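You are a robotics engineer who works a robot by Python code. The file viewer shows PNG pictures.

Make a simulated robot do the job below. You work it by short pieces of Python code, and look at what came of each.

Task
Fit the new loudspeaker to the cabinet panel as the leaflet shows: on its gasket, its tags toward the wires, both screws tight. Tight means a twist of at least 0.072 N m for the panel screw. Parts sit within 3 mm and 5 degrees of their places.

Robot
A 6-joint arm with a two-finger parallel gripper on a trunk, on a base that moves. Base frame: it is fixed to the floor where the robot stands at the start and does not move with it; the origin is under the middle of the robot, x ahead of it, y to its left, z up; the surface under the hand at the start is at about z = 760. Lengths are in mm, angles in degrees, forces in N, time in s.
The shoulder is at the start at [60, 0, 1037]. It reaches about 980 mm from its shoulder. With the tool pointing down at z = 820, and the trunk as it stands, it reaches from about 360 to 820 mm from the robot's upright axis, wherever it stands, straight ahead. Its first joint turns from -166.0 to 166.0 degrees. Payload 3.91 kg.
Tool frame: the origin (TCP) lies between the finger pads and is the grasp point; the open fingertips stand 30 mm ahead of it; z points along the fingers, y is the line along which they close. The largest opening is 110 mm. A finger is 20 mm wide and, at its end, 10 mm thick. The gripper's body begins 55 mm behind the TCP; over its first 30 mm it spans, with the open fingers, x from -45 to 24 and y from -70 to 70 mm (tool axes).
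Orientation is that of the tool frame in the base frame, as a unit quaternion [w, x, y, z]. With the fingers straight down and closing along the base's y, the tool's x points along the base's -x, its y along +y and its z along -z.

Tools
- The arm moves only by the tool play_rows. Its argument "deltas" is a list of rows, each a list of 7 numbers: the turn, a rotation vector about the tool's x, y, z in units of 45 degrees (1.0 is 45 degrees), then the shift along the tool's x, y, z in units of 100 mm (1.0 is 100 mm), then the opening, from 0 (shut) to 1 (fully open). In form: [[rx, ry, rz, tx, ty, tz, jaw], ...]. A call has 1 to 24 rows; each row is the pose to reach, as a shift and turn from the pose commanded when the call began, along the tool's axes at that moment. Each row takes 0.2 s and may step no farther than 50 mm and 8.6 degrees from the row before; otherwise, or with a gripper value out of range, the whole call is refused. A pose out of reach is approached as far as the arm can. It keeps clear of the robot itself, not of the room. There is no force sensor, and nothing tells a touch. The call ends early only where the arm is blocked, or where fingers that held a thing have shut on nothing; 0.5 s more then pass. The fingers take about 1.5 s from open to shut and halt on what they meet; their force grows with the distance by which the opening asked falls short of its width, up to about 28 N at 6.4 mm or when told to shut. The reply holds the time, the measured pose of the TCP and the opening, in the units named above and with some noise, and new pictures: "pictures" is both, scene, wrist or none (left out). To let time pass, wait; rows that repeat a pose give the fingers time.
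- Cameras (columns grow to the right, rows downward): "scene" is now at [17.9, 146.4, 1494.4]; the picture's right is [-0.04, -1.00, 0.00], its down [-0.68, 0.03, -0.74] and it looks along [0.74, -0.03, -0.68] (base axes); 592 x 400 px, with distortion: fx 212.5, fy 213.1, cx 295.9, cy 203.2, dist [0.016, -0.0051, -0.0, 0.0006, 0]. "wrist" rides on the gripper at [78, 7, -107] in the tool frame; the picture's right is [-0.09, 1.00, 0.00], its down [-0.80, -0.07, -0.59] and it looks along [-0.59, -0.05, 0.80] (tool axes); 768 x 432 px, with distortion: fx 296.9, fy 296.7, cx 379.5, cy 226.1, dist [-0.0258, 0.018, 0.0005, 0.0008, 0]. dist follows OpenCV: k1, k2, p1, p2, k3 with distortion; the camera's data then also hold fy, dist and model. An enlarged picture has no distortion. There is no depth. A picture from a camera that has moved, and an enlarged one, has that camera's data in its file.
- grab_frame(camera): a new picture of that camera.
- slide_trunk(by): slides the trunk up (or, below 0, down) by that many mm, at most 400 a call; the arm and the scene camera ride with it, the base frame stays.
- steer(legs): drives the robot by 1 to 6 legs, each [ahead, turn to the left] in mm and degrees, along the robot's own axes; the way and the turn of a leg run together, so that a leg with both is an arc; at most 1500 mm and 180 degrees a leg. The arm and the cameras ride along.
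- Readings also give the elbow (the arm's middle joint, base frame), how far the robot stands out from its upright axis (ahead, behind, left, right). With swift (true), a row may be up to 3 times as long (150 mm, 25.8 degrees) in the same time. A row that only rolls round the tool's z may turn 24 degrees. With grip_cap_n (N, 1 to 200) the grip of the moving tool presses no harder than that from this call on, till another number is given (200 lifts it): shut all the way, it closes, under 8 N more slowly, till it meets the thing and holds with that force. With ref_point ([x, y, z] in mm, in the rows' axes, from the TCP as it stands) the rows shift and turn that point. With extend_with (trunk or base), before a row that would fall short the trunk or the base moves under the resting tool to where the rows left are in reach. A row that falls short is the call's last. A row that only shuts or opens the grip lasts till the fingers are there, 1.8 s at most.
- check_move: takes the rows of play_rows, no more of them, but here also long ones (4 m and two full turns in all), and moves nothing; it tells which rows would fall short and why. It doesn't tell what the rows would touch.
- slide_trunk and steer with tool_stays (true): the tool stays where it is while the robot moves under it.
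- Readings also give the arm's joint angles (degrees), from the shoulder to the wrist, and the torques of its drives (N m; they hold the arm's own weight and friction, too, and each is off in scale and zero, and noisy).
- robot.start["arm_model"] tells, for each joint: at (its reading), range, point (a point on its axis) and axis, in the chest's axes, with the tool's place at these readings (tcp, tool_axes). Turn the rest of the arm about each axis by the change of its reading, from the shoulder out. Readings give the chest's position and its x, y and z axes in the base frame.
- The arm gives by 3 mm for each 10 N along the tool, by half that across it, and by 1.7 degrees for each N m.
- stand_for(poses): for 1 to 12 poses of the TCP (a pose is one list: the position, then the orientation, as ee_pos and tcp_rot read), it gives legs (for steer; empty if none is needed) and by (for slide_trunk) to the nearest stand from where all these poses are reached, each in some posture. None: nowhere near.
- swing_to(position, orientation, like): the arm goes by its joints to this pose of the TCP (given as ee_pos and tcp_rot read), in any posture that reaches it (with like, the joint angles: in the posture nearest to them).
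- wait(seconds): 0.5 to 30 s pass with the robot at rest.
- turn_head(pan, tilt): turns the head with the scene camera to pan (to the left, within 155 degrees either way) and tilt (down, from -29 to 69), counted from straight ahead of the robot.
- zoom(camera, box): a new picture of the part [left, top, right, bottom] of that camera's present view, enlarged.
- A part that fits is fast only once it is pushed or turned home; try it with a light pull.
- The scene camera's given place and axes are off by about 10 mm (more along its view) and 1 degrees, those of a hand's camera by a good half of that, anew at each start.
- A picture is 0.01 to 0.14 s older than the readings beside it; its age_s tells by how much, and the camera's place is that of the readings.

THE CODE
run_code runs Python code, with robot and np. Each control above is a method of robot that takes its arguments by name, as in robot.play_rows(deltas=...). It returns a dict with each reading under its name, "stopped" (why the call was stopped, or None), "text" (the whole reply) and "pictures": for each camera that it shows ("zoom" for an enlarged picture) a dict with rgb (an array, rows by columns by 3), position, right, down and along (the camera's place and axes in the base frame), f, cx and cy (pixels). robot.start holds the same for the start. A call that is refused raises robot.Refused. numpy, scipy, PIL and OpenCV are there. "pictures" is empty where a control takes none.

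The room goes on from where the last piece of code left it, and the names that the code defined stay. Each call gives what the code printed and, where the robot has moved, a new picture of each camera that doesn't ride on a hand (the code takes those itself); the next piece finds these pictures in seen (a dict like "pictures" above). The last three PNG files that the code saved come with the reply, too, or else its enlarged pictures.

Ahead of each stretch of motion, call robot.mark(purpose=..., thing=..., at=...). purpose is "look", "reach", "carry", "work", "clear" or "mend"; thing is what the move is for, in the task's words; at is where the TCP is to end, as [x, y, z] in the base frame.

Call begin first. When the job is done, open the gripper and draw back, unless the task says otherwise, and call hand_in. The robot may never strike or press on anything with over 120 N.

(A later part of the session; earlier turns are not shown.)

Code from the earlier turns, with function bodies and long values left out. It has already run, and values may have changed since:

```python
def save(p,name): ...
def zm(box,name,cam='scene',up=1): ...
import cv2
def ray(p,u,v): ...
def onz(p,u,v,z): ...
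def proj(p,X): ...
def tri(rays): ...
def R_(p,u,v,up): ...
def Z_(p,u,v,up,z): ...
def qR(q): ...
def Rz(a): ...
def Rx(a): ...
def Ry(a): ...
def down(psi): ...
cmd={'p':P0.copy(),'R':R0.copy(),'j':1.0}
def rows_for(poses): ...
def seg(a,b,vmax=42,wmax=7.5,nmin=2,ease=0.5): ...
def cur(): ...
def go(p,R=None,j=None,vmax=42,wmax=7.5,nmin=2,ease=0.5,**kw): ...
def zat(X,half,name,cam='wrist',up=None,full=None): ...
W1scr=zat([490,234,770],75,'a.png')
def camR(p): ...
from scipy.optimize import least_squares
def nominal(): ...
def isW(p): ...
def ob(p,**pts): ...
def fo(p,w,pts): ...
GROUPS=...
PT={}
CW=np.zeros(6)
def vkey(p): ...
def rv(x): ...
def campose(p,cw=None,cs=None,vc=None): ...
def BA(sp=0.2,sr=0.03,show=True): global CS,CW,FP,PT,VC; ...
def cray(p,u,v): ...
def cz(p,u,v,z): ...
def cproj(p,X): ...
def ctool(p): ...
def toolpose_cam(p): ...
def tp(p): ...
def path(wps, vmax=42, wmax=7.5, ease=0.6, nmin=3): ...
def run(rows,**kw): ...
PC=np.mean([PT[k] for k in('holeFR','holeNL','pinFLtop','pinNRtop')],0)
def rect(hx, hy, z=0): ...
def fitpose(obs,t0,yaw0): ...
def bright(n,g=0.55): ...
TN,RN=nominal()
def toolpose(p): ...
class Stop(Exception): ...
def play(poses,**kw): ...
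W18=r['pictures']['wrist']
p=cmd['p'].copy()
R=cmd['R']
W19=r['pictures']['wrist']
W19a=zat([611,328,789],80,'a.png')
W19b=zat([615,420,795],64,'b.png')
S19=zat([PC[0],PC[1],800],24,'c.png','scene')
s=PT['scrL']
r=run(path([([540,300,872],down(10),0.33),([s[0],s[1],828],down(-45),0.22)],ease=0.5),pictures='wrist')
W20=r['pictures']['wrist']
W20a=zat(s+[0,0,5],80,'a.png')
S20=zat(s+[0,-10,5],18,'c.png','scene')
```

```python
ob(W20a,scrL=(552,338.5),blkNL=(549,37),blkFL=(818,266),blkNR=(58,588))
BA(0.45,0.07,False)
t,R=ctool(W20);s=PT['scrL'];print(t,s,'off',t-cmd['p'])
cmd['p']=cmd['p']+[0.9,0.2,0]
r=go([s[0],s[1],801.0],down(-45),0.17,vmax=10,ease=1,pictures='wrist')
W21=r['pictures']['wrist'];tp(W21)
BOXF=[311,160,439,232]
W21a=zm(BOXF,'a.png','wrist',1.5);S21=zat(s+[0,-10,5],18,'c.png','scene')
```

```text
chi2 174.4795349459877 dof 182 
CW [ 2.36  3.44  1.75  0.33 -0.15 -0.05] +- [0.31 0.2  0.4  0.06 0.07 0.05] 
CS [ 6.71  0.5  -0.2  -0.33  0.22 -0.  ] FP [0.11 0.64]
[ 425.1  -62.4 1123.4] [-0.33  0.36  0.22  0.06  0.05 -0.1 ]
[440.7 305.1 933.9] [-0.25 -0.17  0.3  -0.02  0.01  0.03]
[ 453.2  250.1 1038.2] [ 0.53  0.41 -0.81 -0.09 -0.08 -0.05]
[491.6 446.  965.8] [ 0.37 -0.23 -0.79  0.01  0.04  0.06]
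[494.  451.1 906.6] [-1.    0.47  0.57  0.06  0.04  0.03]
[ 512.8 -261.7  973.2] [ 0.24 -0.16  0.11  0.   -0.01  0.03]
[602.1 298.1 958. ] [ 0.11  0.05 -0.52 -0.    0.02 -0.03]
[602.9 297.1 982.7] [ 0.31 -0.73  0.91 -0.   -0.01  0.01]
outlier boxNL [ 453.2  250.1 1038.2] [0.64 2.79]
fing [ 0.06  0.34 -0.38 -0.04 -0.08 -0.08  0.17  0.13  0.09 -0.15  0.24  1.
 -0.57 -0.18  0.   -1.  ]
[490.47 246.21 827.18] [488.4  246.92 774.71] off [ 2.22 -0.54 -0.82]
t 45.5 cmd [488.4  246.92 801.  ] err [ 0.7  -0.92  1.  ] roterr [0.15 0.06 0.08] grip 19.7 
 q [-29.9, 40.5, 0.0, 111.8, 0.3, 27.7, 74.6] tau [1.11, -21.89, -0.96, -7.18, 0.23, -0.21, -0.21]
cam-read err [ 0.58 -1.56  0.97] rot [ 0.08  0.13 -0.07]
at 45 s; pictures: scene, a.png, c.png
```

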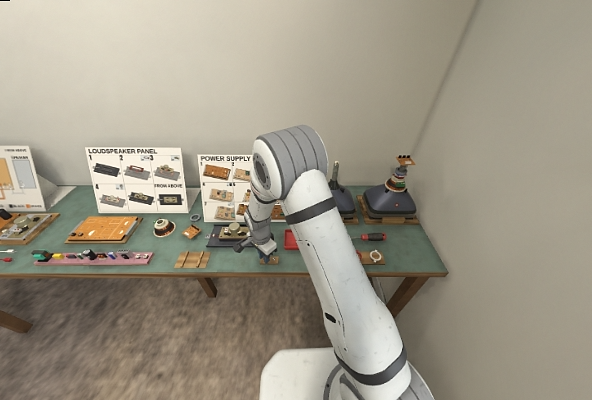

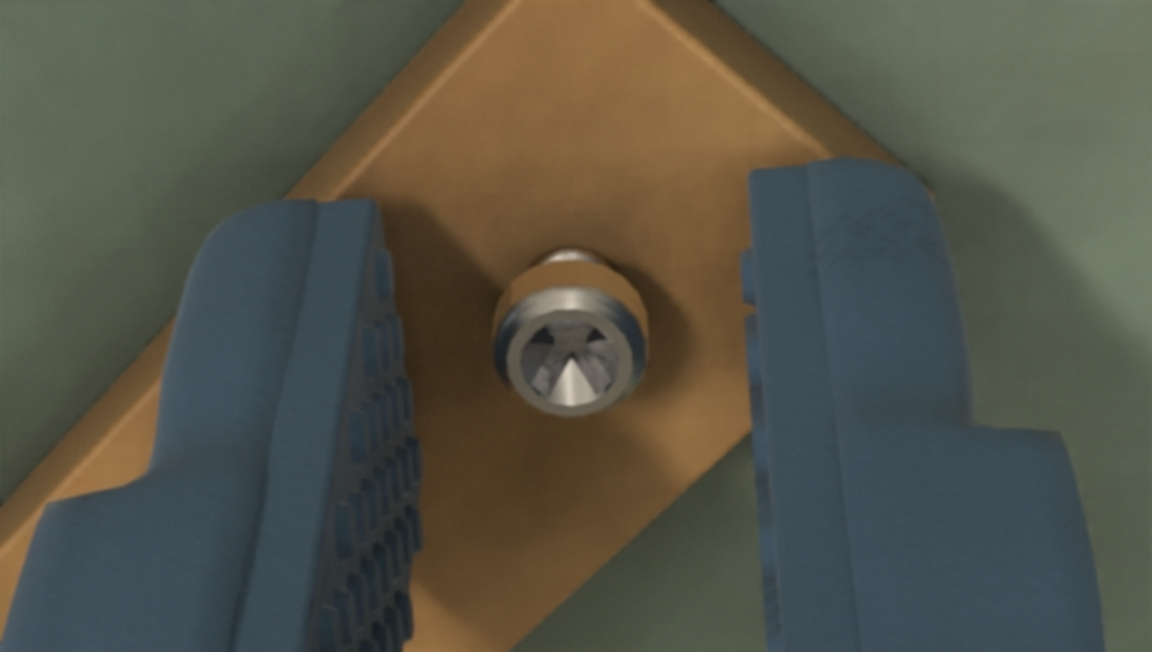

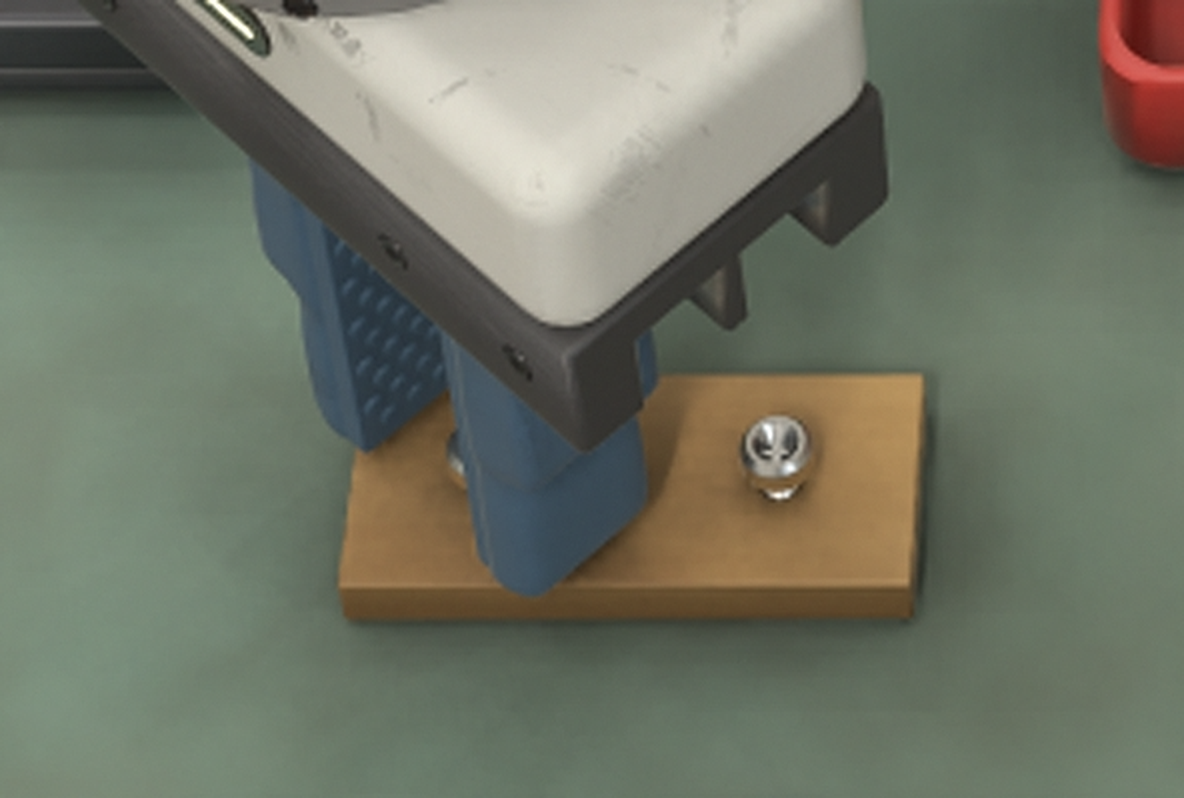

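```python
def tray(p,u,v):
    d=rv(CW[3:])@RN@np.array([((u+.5)/1.5-.5-p['cx'])/p['f'],((v+.5)/1.5-.5-p['cy'])/p['f'],1]);return TN+CW[:3],d/np.linalg.norm(d)
def tz(p,u,v,z): o,d=tray(p,u,v);return o+d*(z-o[2])/d[2]
def tproj(p,X):
    c=(rv(CW[3:])@RN).T@(np.array(X,float)-TN-CW[:3]);return (np.array([p['cx'],p['cy']])+p['f']*c[:2]/c[2]+.5)*1.5-.5
def locate(Wp,wobs,sobs=(),sp=0.5):
    # tool position from world points seen by the wrist and tool points seen by the scene camera
    t0,R=toolpose(Wp)
    def res(x):
        t=t0+x[:3];Rr=rv(x[3:])@R
        return np.concatenate([x/[sp,sp,sp,.07,.07,.07]]+[(tproj(p,Rr.T@(np.array(X)-t))-uv)/2 for p,X,uv in wobs]+[(cproj(p,t+Rr@np.array(X))-uv)/2 for p,X,uv in sobs])
    s=least_squares(res,np.zeros(6));print('tool',t0+s.x[:3],'-cmd',t0+s.x[:3]-cmd['p'],'res',s.fun);return t0+s.x[:3],rv(s.x[3:])@R
locate(W20,[(W20a,PT['scrL'],(552,338.5))],[(S20,[9.8,12.7,30],(335,314))])
t,R=locate(W21,[(W21a,PT['scrL'],(570,363))],[(S21,[9.8,10.5,30],(366,451))]);print(R.T@(PT['scrL']-t))
z0=(R.T@(PT['scrL']-t))[2]
print('dia',tz(W21a,493,335,z0+2)-tz(W21a,649,330,z0+2),'cone',tz(W21a,520,365,z0)-tz(W21a,620,360,z0))
for h in(3.5,4,4.5,5):print(h,tz(W21a,568,260,z0+h)-tz(W21a,570,363,z0))
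for h in(.5,1,1.5):print(h,tz(W21a,568,287,z0+h)-tz(W21a,570,363,z0))
```

```text
tool [490.45 246.14 827.17] -cmd [ 2.06 -0.78 26.17] res [-0.53 -0.5   0.57 -0.13  0.05  0.03 -0.4   0.42  0.55 -0.13]
tool [488.74 247.11 801.63] -cmd [0.35 0.19 0.63] res [-0.59  2.86 -0.7   0.26  0.01 -0.1  -0.22 -1.14  0.15  1.63]
[ 0.04 -0.39 26.93]
dia [ 0.43 -9.09  0.  ] cone [ 0.15 -5.8   0.  ]
3.5 [4.8  0.29 3.5 ]
4 [4.52 0.25 4.  ]
4.5 [4.24 0.22 4.5 ]
5 [3.96 0.18 5.  ]
0.5 [4.74 0.34 0.5 ]
1 [4.46 0.31 1.  ]
1.5 [4.17 0.27 1.5 ]
at 45 s; pictures: none, as the robot has not moved
```

```python
p=cmd['p']+cmd['R']@[0,-0.3,1.6];R=cmd['R']
r=play([(p,R,0.13),(p,R,0),(p,R,0)],pictures='wrist');W22=r['pictures']['wrist'];tp(W22);W22a=zm(BOXF,'a.png','wrist',1.5)
robot.mark(purpose='carry',thing='first screw',at=[593,432,823])
r=play([(p+[0,0,d],R,0) for d in (2,6,12,20)],pictures='wrist');W23=r['pictures']['wrist'];tp(W23);W23a=zm(BOXF,'b.png','wrist',1.5);S23=zat(s+[0,-10,5],18,'c.png','scene')
```

```text
t 46.3 cmd [488.18 246.71 799.4 ] err [-0.38 -0.01  1.  ] roterr [0.15 0.06 0.08] grip 7.7 
 q [-29.8, 40.6, 0.0, 111.8, 0.3, 27.5, 74.5] tau [1.27, -22.2, -0.98, -7.34, 0.22, -0.14, -0.25]
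cam-read err [ 0.84 -1.15  1.58] rot [0.13 0.17 0.05]
t 47.5 cmd [488.18 246.71 819.4 ] err [ 0.82  0.09 -0.3 ] roterr [0.15 0.06 0.08] grip 7.7 
 q [-29.9, 38.4, 0.0, 111.8, 0.3, 29.8, 74.6] tau [1.59, -21.3, -0.81, -8.03, 0.13, -0.07, -0.24]
cam-read err [ 1.25 -0.39  0.19] rot [ 0.19  0.08 -0.  ]
at 48 s; pictures: scene, a.png, b.png, c.png
```

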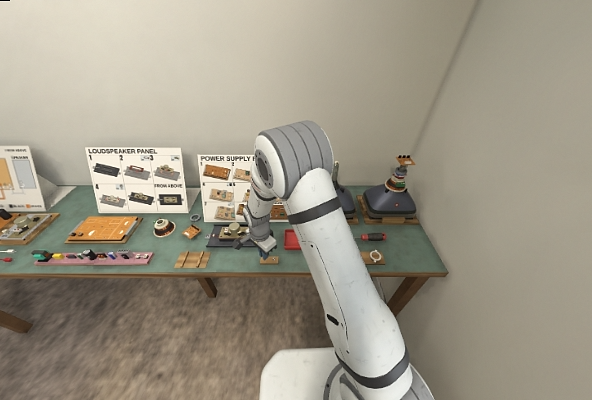

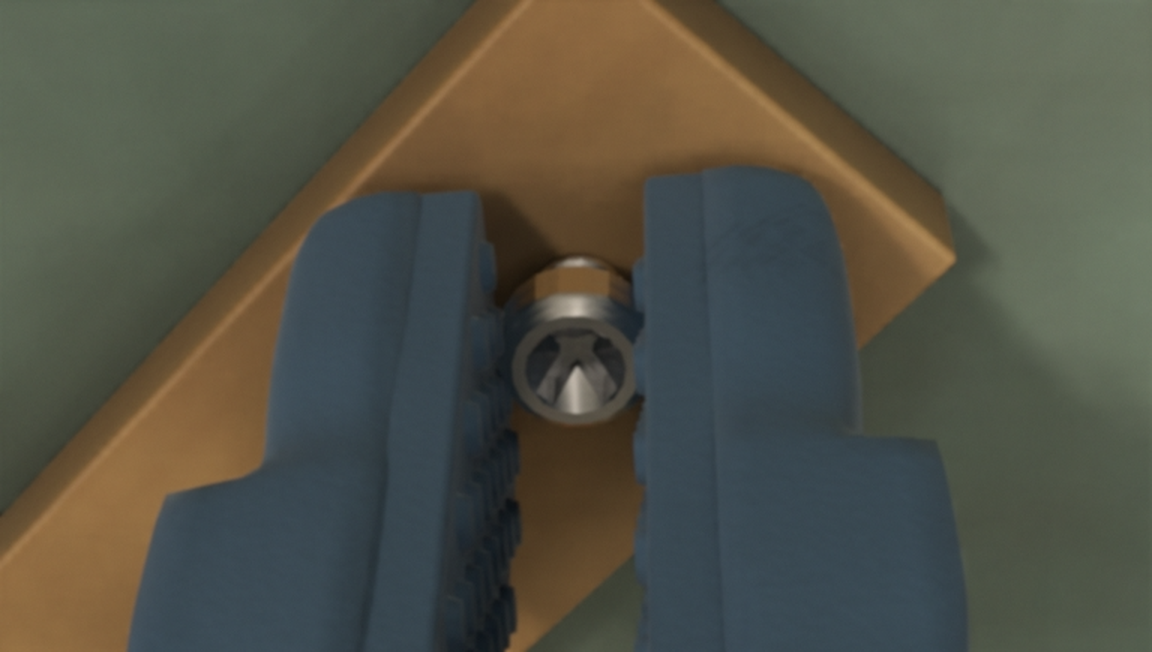

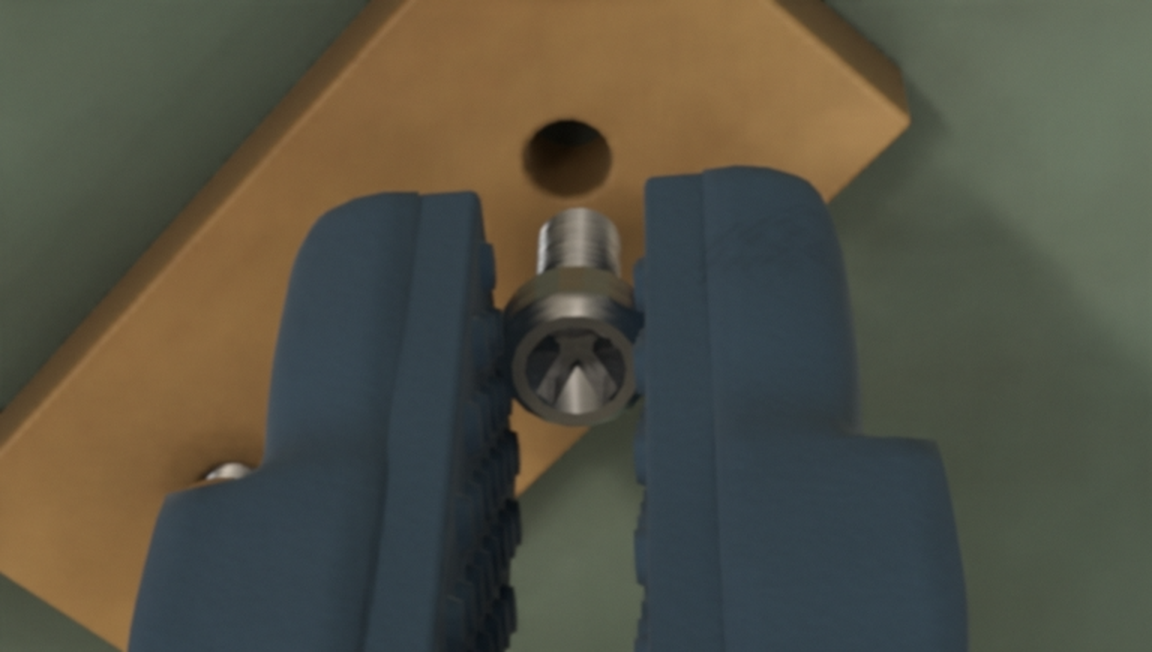

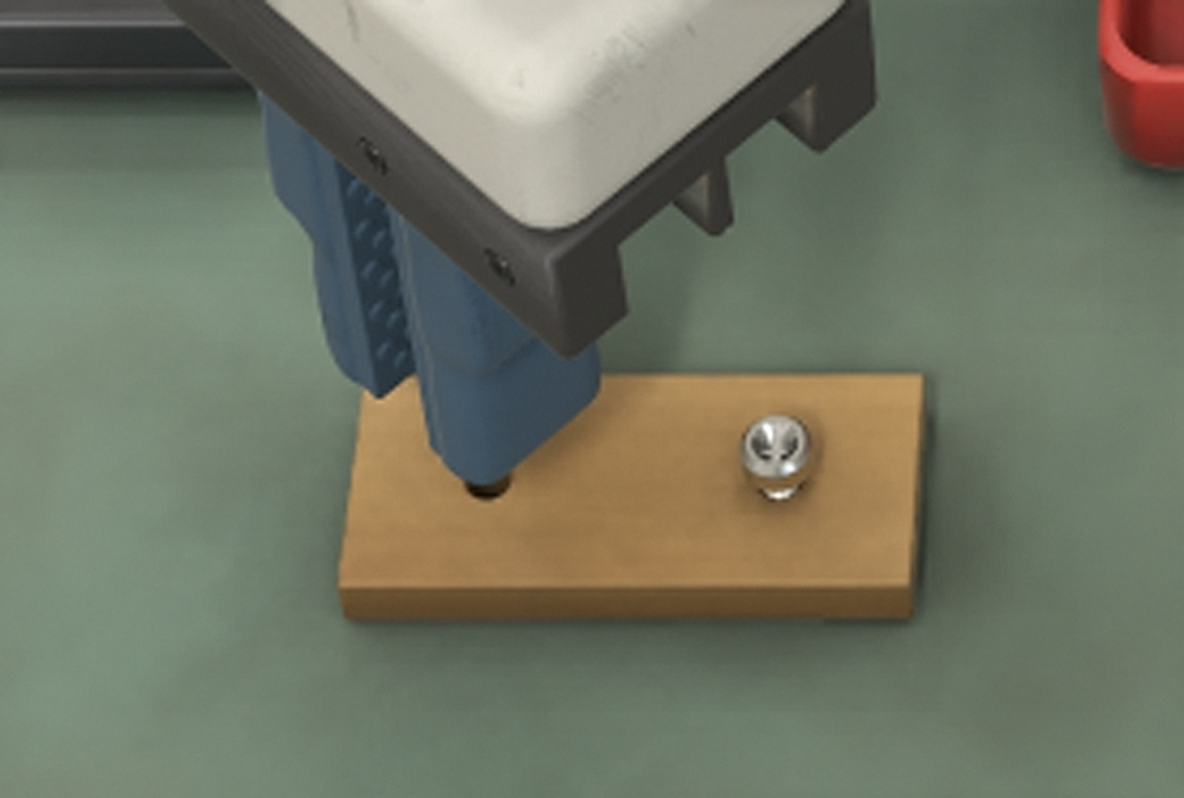

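```python
hc=tz(W23a,575,371,25.5);print(hc)
for z in (38,39,40,41,42):print(z,tz(W23a,579,208,z)-hc, tz(W23a,539,235,z-1)-tz(W23a,619,232,z-1))
cmd['p']=cmd['p']+[0.4,0,0.3];cmd['R']=Rx(0.1)@cmd['R']
h=PT['holeNL']*0.6+PT['sNL']*0.4;print(h,PT['sNL'],PT['holeNL'])
r=run(path([([500,275,848],down(-45),0),([572,420,856],down(-45),0),([h[0],h[1],835],down(-45),0)],vmax=36,ease=0.9),pictures='wrist')
W24=r['pictures']['wrist'];tp(W24);save(W24,'w.png');W24a=zm(BOXF,'a.png','wrist',1.5);S24=zat(h+[0,-10,15],18,'c.png','scene')
```

```text
[ 0.2  -0.04 25.5 ]
38 [ 3.74  0.39 12.5 ] [ 0.21 -4.82  0.  ]
39 [ 3.2   0.32 13.5 ] [ 0.21 -4.85  0.  ]
40 [ 2.67  0.25 14.5 ] [ 0.21 -4.89  0.  ]
41 [ 2.13  0.19 15.5 ] [ 0.21 -4.92  0.  ]
42 [ 1.59  0.12 16.5 ] [ 0.21 -4.96  0.  ]
[593.4  432.64 785.42] [593.71 433.13 789.03] [593.19 432.32 783.01]
t 50.4 cmd [593.4  432.64 835.  ] err [-1.8   0.06  0.3 ] roterr [0.15 0.06 0.08] grip 7.7 
 q [-39.1, 57.9, 0.0, 66.5, 0.2, 55.5, 84.0] tau [1.82, -28.94, -1.03, -9.99, 0.1, -0.22, -0.26]
cam-read err [-1.41  0.83  0.2 ] rot [0.1  0.07 0.02]
at 50 s; pictures: scene, w.png, a.png, c.png
```

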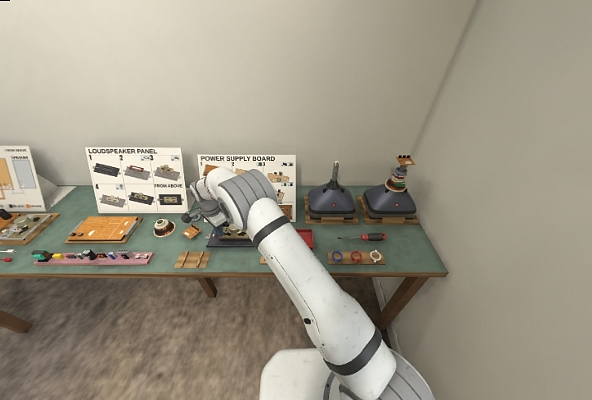

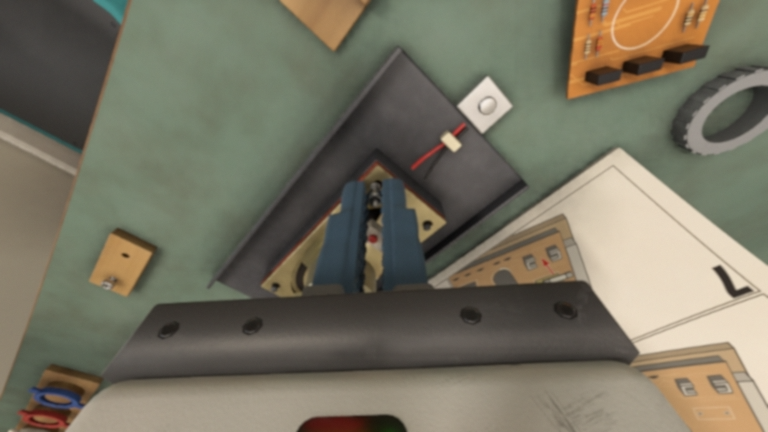

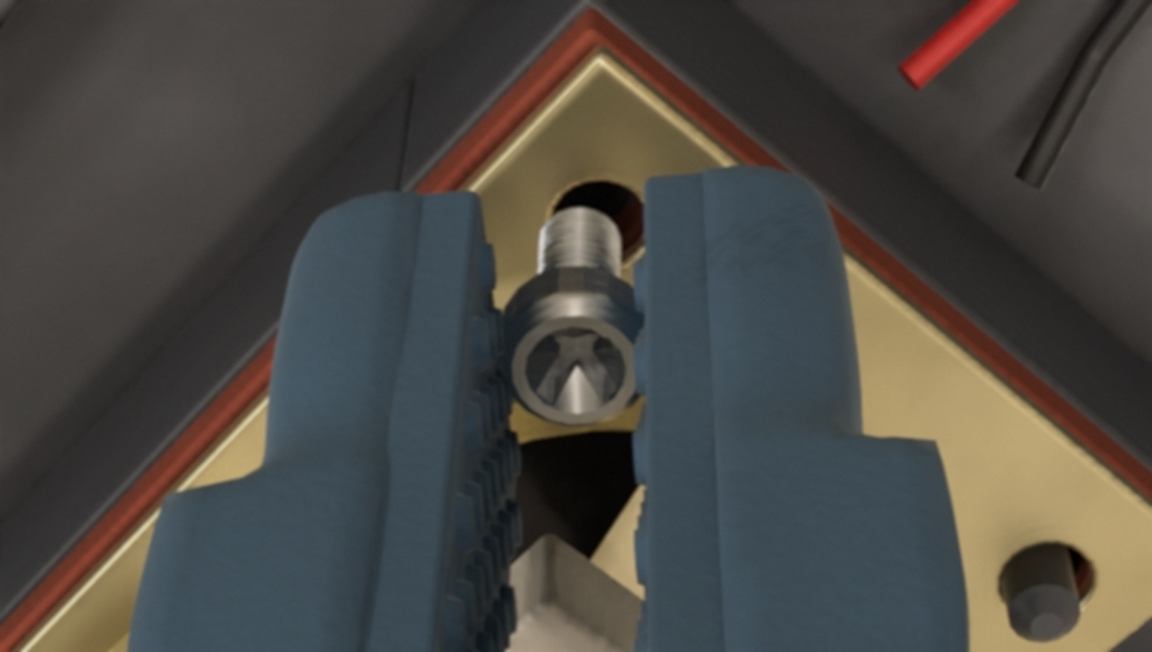

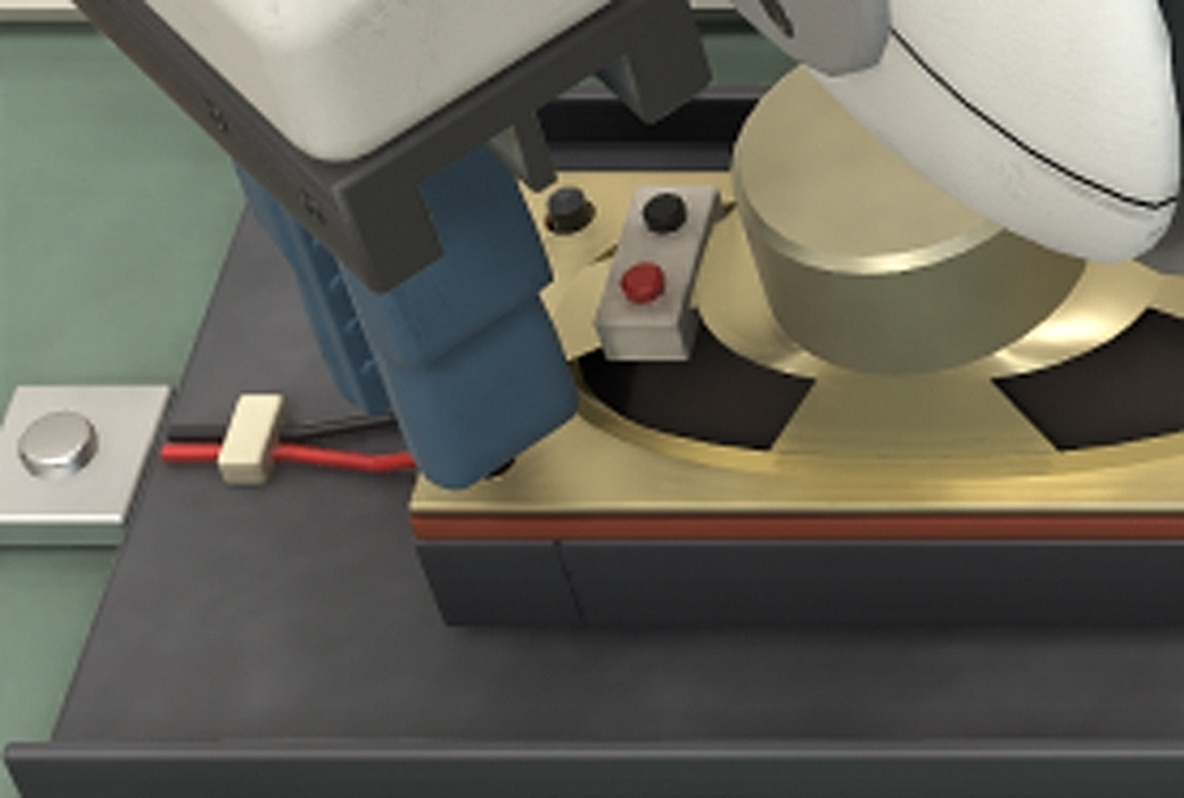

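```python
W24b=zm([225,240,353,312],'b.png','wrist',1.5)
t,R=locate(W24,[(W24a,PT['scNL'],(600,54)),(W24a,PT['boxNL'],(590,3)),(W24a,PT['pinFLtop'],(1046,624)),(W24a,PT['sNL'],(600,225))],[(S24,[9.8,4.5,30],(374,417))],sp=0.8)
tip=t+R@[0.2,0.15,40.5];print('tip',tip,'to sNL',PT['sNL']-tip,'to boss',PT['holeNL']-tip)
print(tproj(W24b,R.T@(PT['scNR']-t)),tproj(W24b,R.T@(PT['pinNRtop']-t)))
```

```text
tool [591.69 433.3  834.95] -cmd [-1.7   0.66 -0.05] res [-0.12  0.27 -0.37  0.17  0.18  0.12  0.54  2.75 -2.37 -4.12  0.12  0.49
  1.83  0.09 -1.33  0.8 ]
tip [591.6  433.65 794.45] to sNL [ 2.11 -0.52 -5.42] to boss [  1.58  -1.33 -11.44]
[328.43 418.62] [443.79 451.95]
at 50 s; pictures: b.png
```

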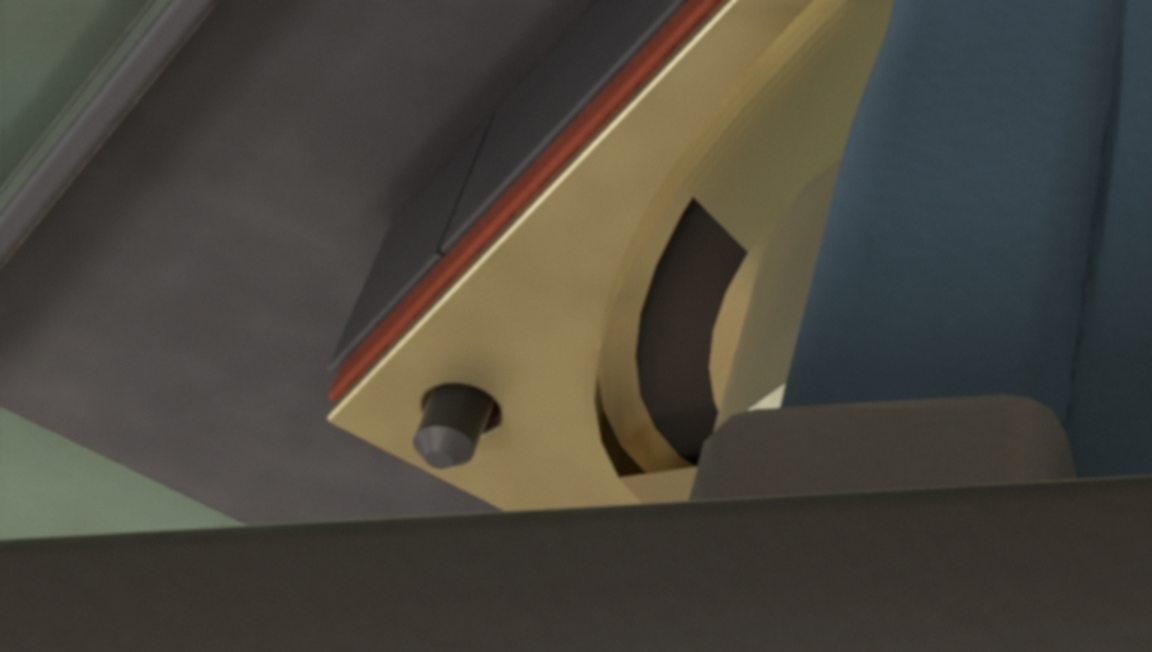

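```python
r=go(cmd['p']+[1.65,-1.0,-4.2],nmin=3,ease=1,pictures='wrist')
W25=r['pictures']['wrist'];tp(W25);W25a=zm(BOXF,'a.png','wrist',1.5);W25b=zm([225,240,353,312],'b.png','wrist',1.5);S25=zat(h+[0,-10,15],18,'c.png','scene')
def track(p0,p1,uv,guess=None,half=22,sr=45):
    up=1.5 if isW(p0) else 2
    a=cv2.GaussianBlur(p0['rgb'].astype('float32'),(0,0),1);b=cv2.GaussianBlur(p1['rgb'].astype('float32'),(0,0),1)
    u=(np.array(uv,float)+.5)/up-.5;g=u if guess is None else (np.array(guess,float)+.5)/up-.5
    T=cv2.getRectSubPix(a,(2*half+1,2*half+1),tuple(map(float,u)));I=cv2.getRectSubPix(b,(2*(half+sr)+1,2*(half+sr)+1),tuple(map(float,g)))
    M=cv2.matchTemplate(I,T,cv2.TM_CCOEFF_NORMED);_,m,_,l=cv2.minMaxLoc(M);x,y=l;d=np.zeros(2)
    if 0<x<2*sr and 0<y<2*sr:d=np.array([(M[y,x-1]-M[y,x+1])/(2*(M[y,x-1]-2*M[y,x]+M[y,x+1])),(M[y-1,x]-M[y+1,x])/(2*(M[y-1,x]-2*M[y,x]+M[y+1,x]))])
    o=(g+np.array(l)+d-sr+.5)*up-.5;print('track',uv,o,round(m,2));return o
t,R=locate(W25,[(W25a,PT['scNL'],track(W24a,W25a,(600,56))),(W25a,PT['pinFLtop'],track(W24a,W25a,(1046,600))+[0,24]),(W25b,PT['pinNRtop'],track(W24b,W25b,(443,453)))],[(S25,[9.8,4.5,30],track(S24,S25,(385,260))+[374-385,417-260])],sp=0.8)
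tip=t+R@[0.2,0.15,40.5];print('tip',tip,'to sNL',PT['sNL']-tip,'to boss',PT['holeNL']-tip)
```

```text
t 51.4 cmd [595.05 431.64 830.8 ] err [-1.05 -0.54  0.8 ] roterr [0.15 0.06 0.08] grip 7.7 
 q [-38.9, 58.2, 0.0, 66.4, 0.2, 55.3, 83.8] tau [1.68, -28.51, -0.88, -10.27, 0.2, -0.08, -0.24]
cam-read err [-2.07 -0.49  0.8 ] rot [0.15 0.12 0.01]
track (600, 56) [593.05  32.87] 0.99
track (1046, 600) [1050.3   592.28] 0.99
track (443, 453) [419.85 457.28] 1.0
track (385, 260) [411.95 262.27] 0.99
tool [594.13 431.04 831.59] -cmd [-0.91 -0.6   0.79] res [ 0.8  -0.11 -0.01 -0.06 -0.02 -0.34  0.17  0.    0.57 -0.19 -0.62 -0.1
 -0.89  0.2 ]
tip [594.03 431.39 791.09] to sNL [-0.32  1.74 -2.06] to boss [-0.85  0.93 -8.08]
at 51 s; pictures: scene, a.png, b.png, c.png
```

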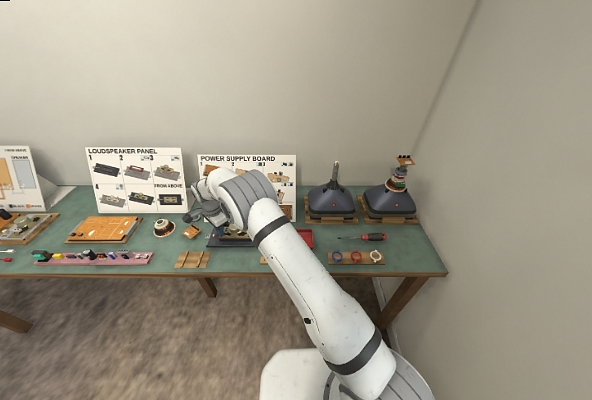

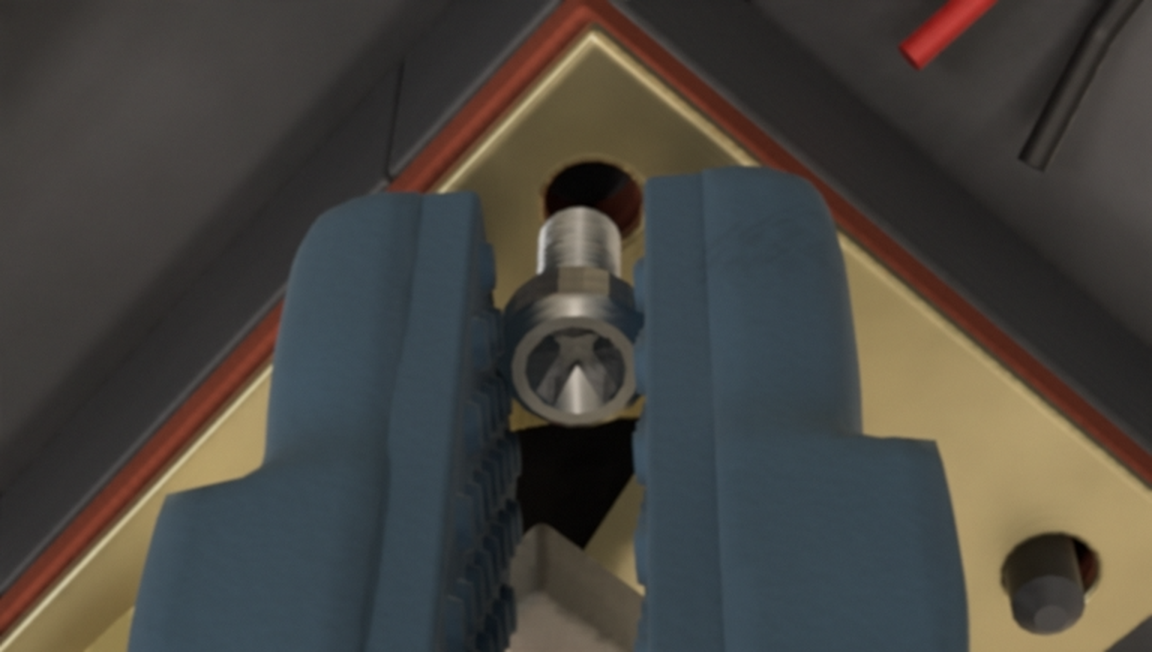

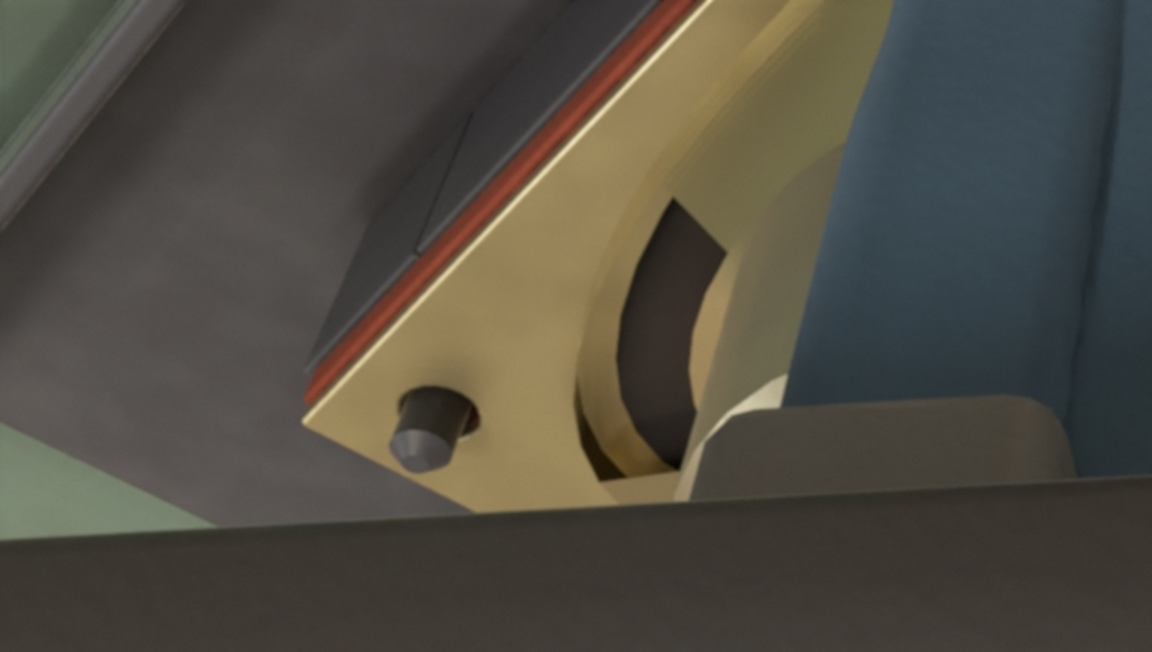

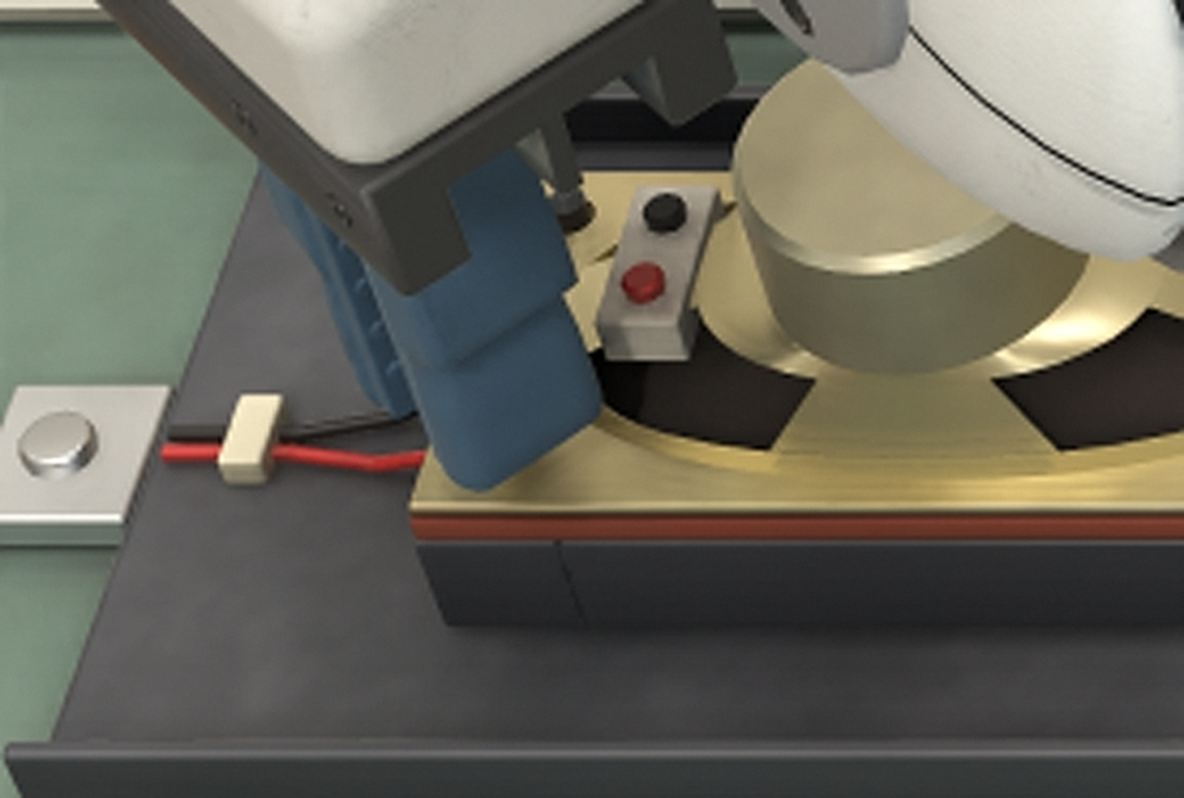

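```python
def chk1(r):
    global Wc,Wca,Wcb,Sc
    Wc=r['pictures']['wrist'];tp(Wc);Wca=zm(BOXF,'a.png','wrist',1.5);Wcb=robot.zoom(camera='wrist',box=[225,240,353,312])['pictures']['zoom'];Sc=zat(h+[0,-10,15],18,'c.png','scene')
    t0,Rr=toolpose(Wc)
    g=lambda p,k:tproj(p,Rr.T@(PT[k]-t0))
    t,R=locate(Wc,[(Wca,PT['scNL'],track(W24a,Wca,(600,56),g(Wca,'scNL'))),(Wca,PT['pinFLtop'],track(W24a,Wca,(1046,590),g(Wca,'pinFLtop')-[0,34])+[0,34]),(Wcb,PT['pinNRtop'],track(W24b,Wcb,(443,453),g(Wcb,'pinNRtop')))],[(Sc,[9.8,4.5,30],track(S24,Sc,(385,260))+[374-385,417-260])],sp=0.8)
    tip=t+R@[0.2,0.15,40.5];print('tip',tip,'to sNL',PT['sNL']-tip,'to boss',PT['holeNL']-tip);return tip
r=go(cmd['p']+[-0.25,0.65,-1.2],nmin=3,ease=1,pictures='wrist');chk1(r)
```

```text
t 52.3 cmd [594.8  432.29 829.6 ] err [-0.4  -0.79 -1.  ] roterr [0.15 0.06 0.08] grip 7.7 
 q [-38.9, 58.5, 0.0, 66.2, 0.2, 55.3, 83.8] tau [1.48, -28.64, -0.87, -10.24, 0.19, -0.09, -0.23]
cam-read err [ 0.02 -2.61  1.11] rot [ 0.12  0.14 -0.02]
track (600, 56) [578.6   51.76] 1.0
track (1046, 590) [1043.06  604.11] 1.0
track (443, 453) [400.93 481.01] 0.99
track (385, 260) [412.77 272.35] 0.99
tool [594.72 431.59 829.14] -cmd [-0.07 -0.7  -0.46] res [ 0.15  1.25 -0.65 -0.07 -0.1  -0.31  0.34 -0.3   0.53  0.18 -0.52  0.
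 -0.68 -0.56]
tip [594.62 431.93 788.64] to sNL [-0.91  1.2   0.39] to boss [-1.44  0.39 -5.63]
at 52 s; pictures: scene, a.png, c.png
```

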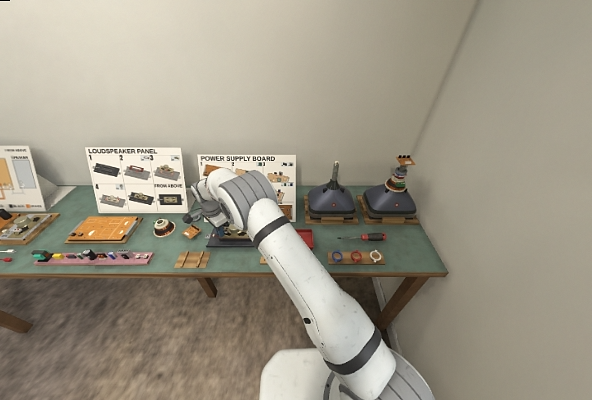

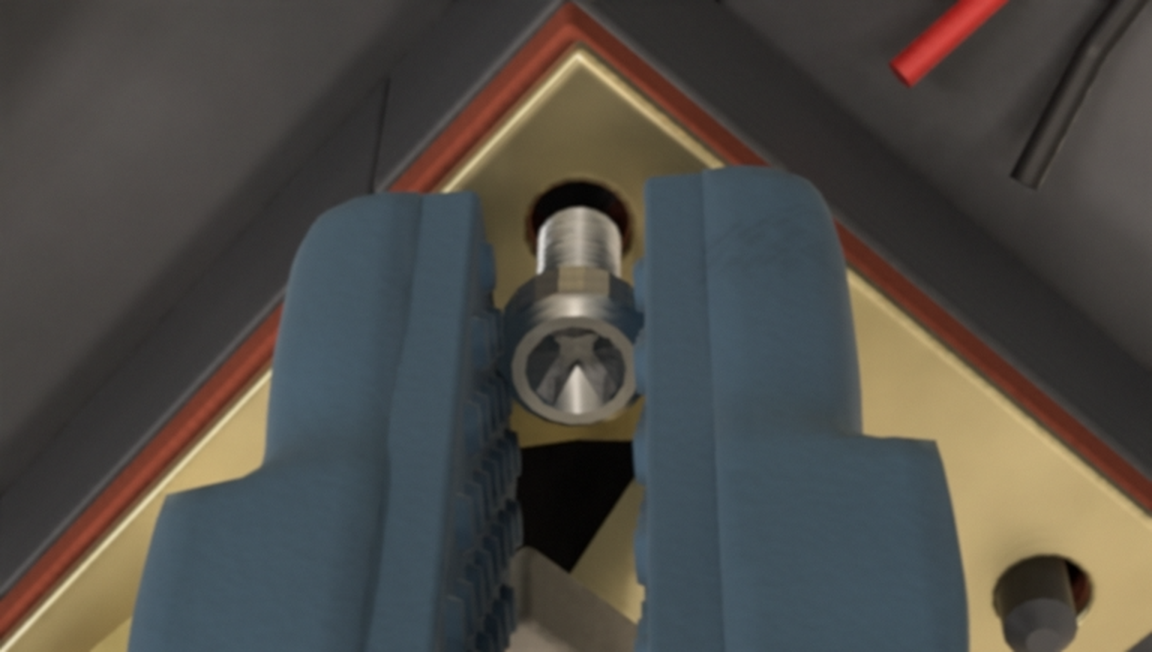

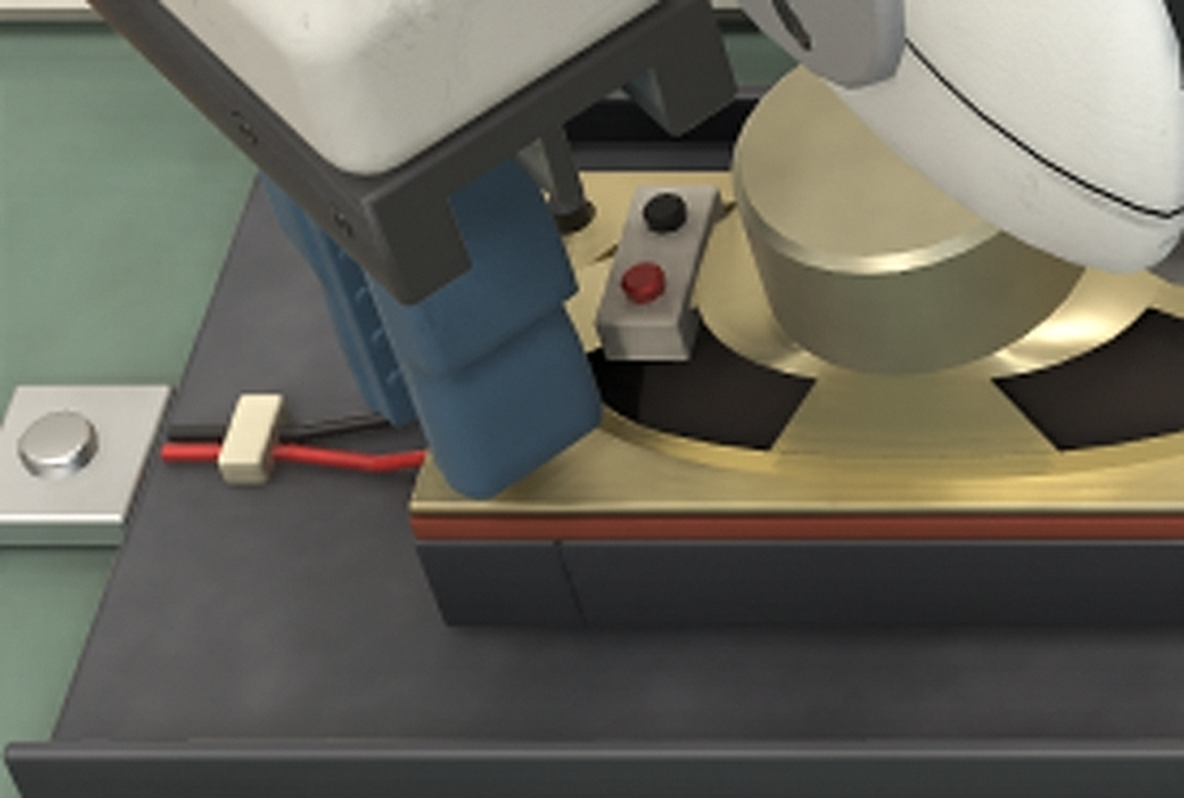

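```python
r=go([594.05,432.65,829.5],nmin=3,ease=0,pictures='wrist');chk1(r)
```

```text
t 53.1 cmd [594.05 432.65 829.5 ] err [ 0.65 -1.05  0.5 ] roterr [0.15 0.06 0.08] grip 7.7 
 q [-39.0, 58.6, 0.0, 66.1, 0.2, 55.3, 83.9] tau [1.33, -28.79, -1.13, -10.29, 0.13, -0.18, -0.21]
cam-read err [-0.87  0.83 -0.91] rot [ 0.12  0.05 -0.01]
track (600, 56) [576.86  62.2 ] 0.99
track (1046, 590) [1041.54  613.15] 0.99
track (443, 453) [400.21 486.51] 0.93
track (385, 260) [409.67 274.72] 0.99
tool [594.4  432.11 828.96] -cmd [ 0.35 -0.54 -0.54] res [ 0.57 -0.53 -0.42 -0.33 -0.03 -0.16  0.41 -0.26  0.2  -0.09 -0.41  0.3
 -0.99 -0.25]
tip [594.32 432.44 788.46] to sNL [-0.61  0.68  0.57] to boss [-1.14 -0.12 -5.45]
at 53 s; pictures: scene, a.png, c.png
```

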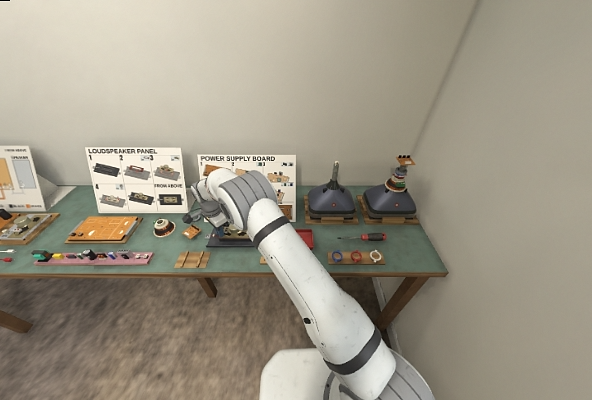

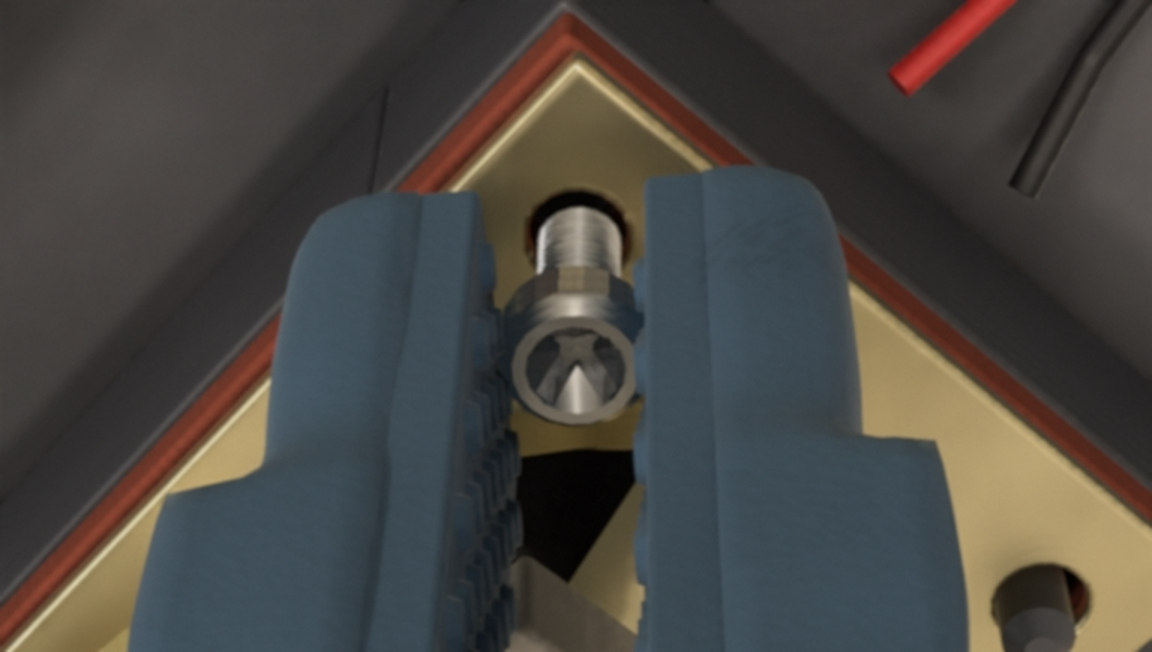

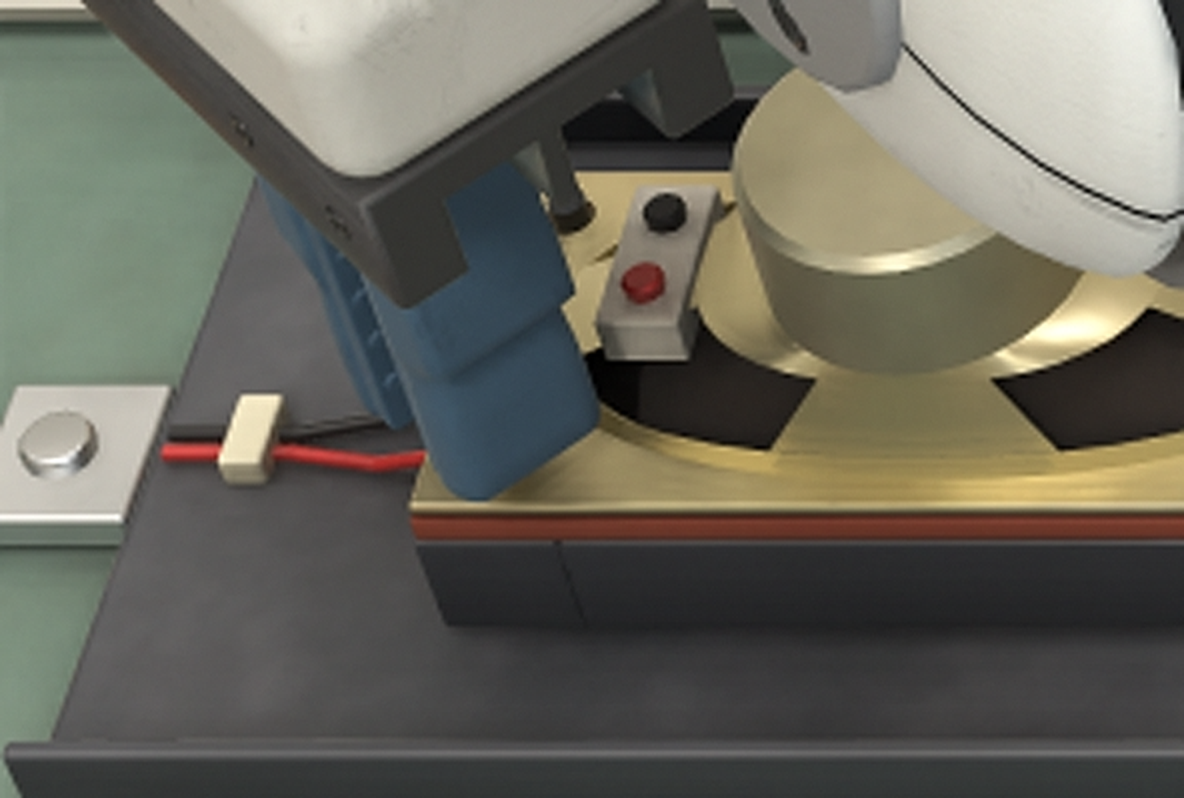

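```python
R=cmd['R'];p=np.array([593.3,432.65,829.5])
r=play([(p+[0,0,-d],R,0) for d in (0.4,1.5,3,4.5,6.0)],pictures='wrist')
def chk1(r):
    global Wc,Wca,Wcb,Sc
    Wc=r['pictures']['wrist'];tp(Wc);Wca=zm(BOXF,'a.png','wrist',1.5);Sc=zat(h+[0,-10,15],18,'c.png','scene')
    t0,Rr=toolpose(Wc)
    g=lambda p,k:tproj(p,Rr.T@(PT[k]-t0))
    t,R=locate(Wc,[(Wca,PT['scNL'],track(W24a,Wca,(600,56),g(Wca,'scNL')))],[(Sc,[9.8,4.5,30],track(S24,Sc,(385,260))+[374-385,417-260])],sp=0.8)
    tip=t+R@[0.2,0.15,40.5];print('tip',tip,'to sNL',PT['sNL']-tip,'to boss',PT['holeNL']-tip);return tip
chk1(r)
```

```text
t 54.4 cmd [593.3  432.65 823.5 ] err [0.   0.35 0.5 ] roterr [0.3  0.12 0.08] grip 7.7 
 q [-39.0, 59.0, 0.0, 66.2, 0.2, 54.8, 83.9] tau [1.46, -26.78, -0.78, -9.45, 0.17, -0.18, -0.26]
cam-read err [ 2.42 -0.3   0.95] rot [ 0.23 -0.03  0.07]
track (600, 56) [578.87 117.82] 0.99
track (385, 260) [411.08 309.4 ] 1.0
tool [593.68 432.62 823.32] -cmd [ 0.38 -0.03 -0.18] res [-1.03 -0.07 -1.13 -0.03  0.03  0.03  0.19  0.51  0.45 -1.58]
tip [593.61 433.05 782.82] to sNL [0.1  0.07 6.21] to boss [-0.43 -0.73  0.19]
at 54 s; pictures: scene, a.png, c.png
```

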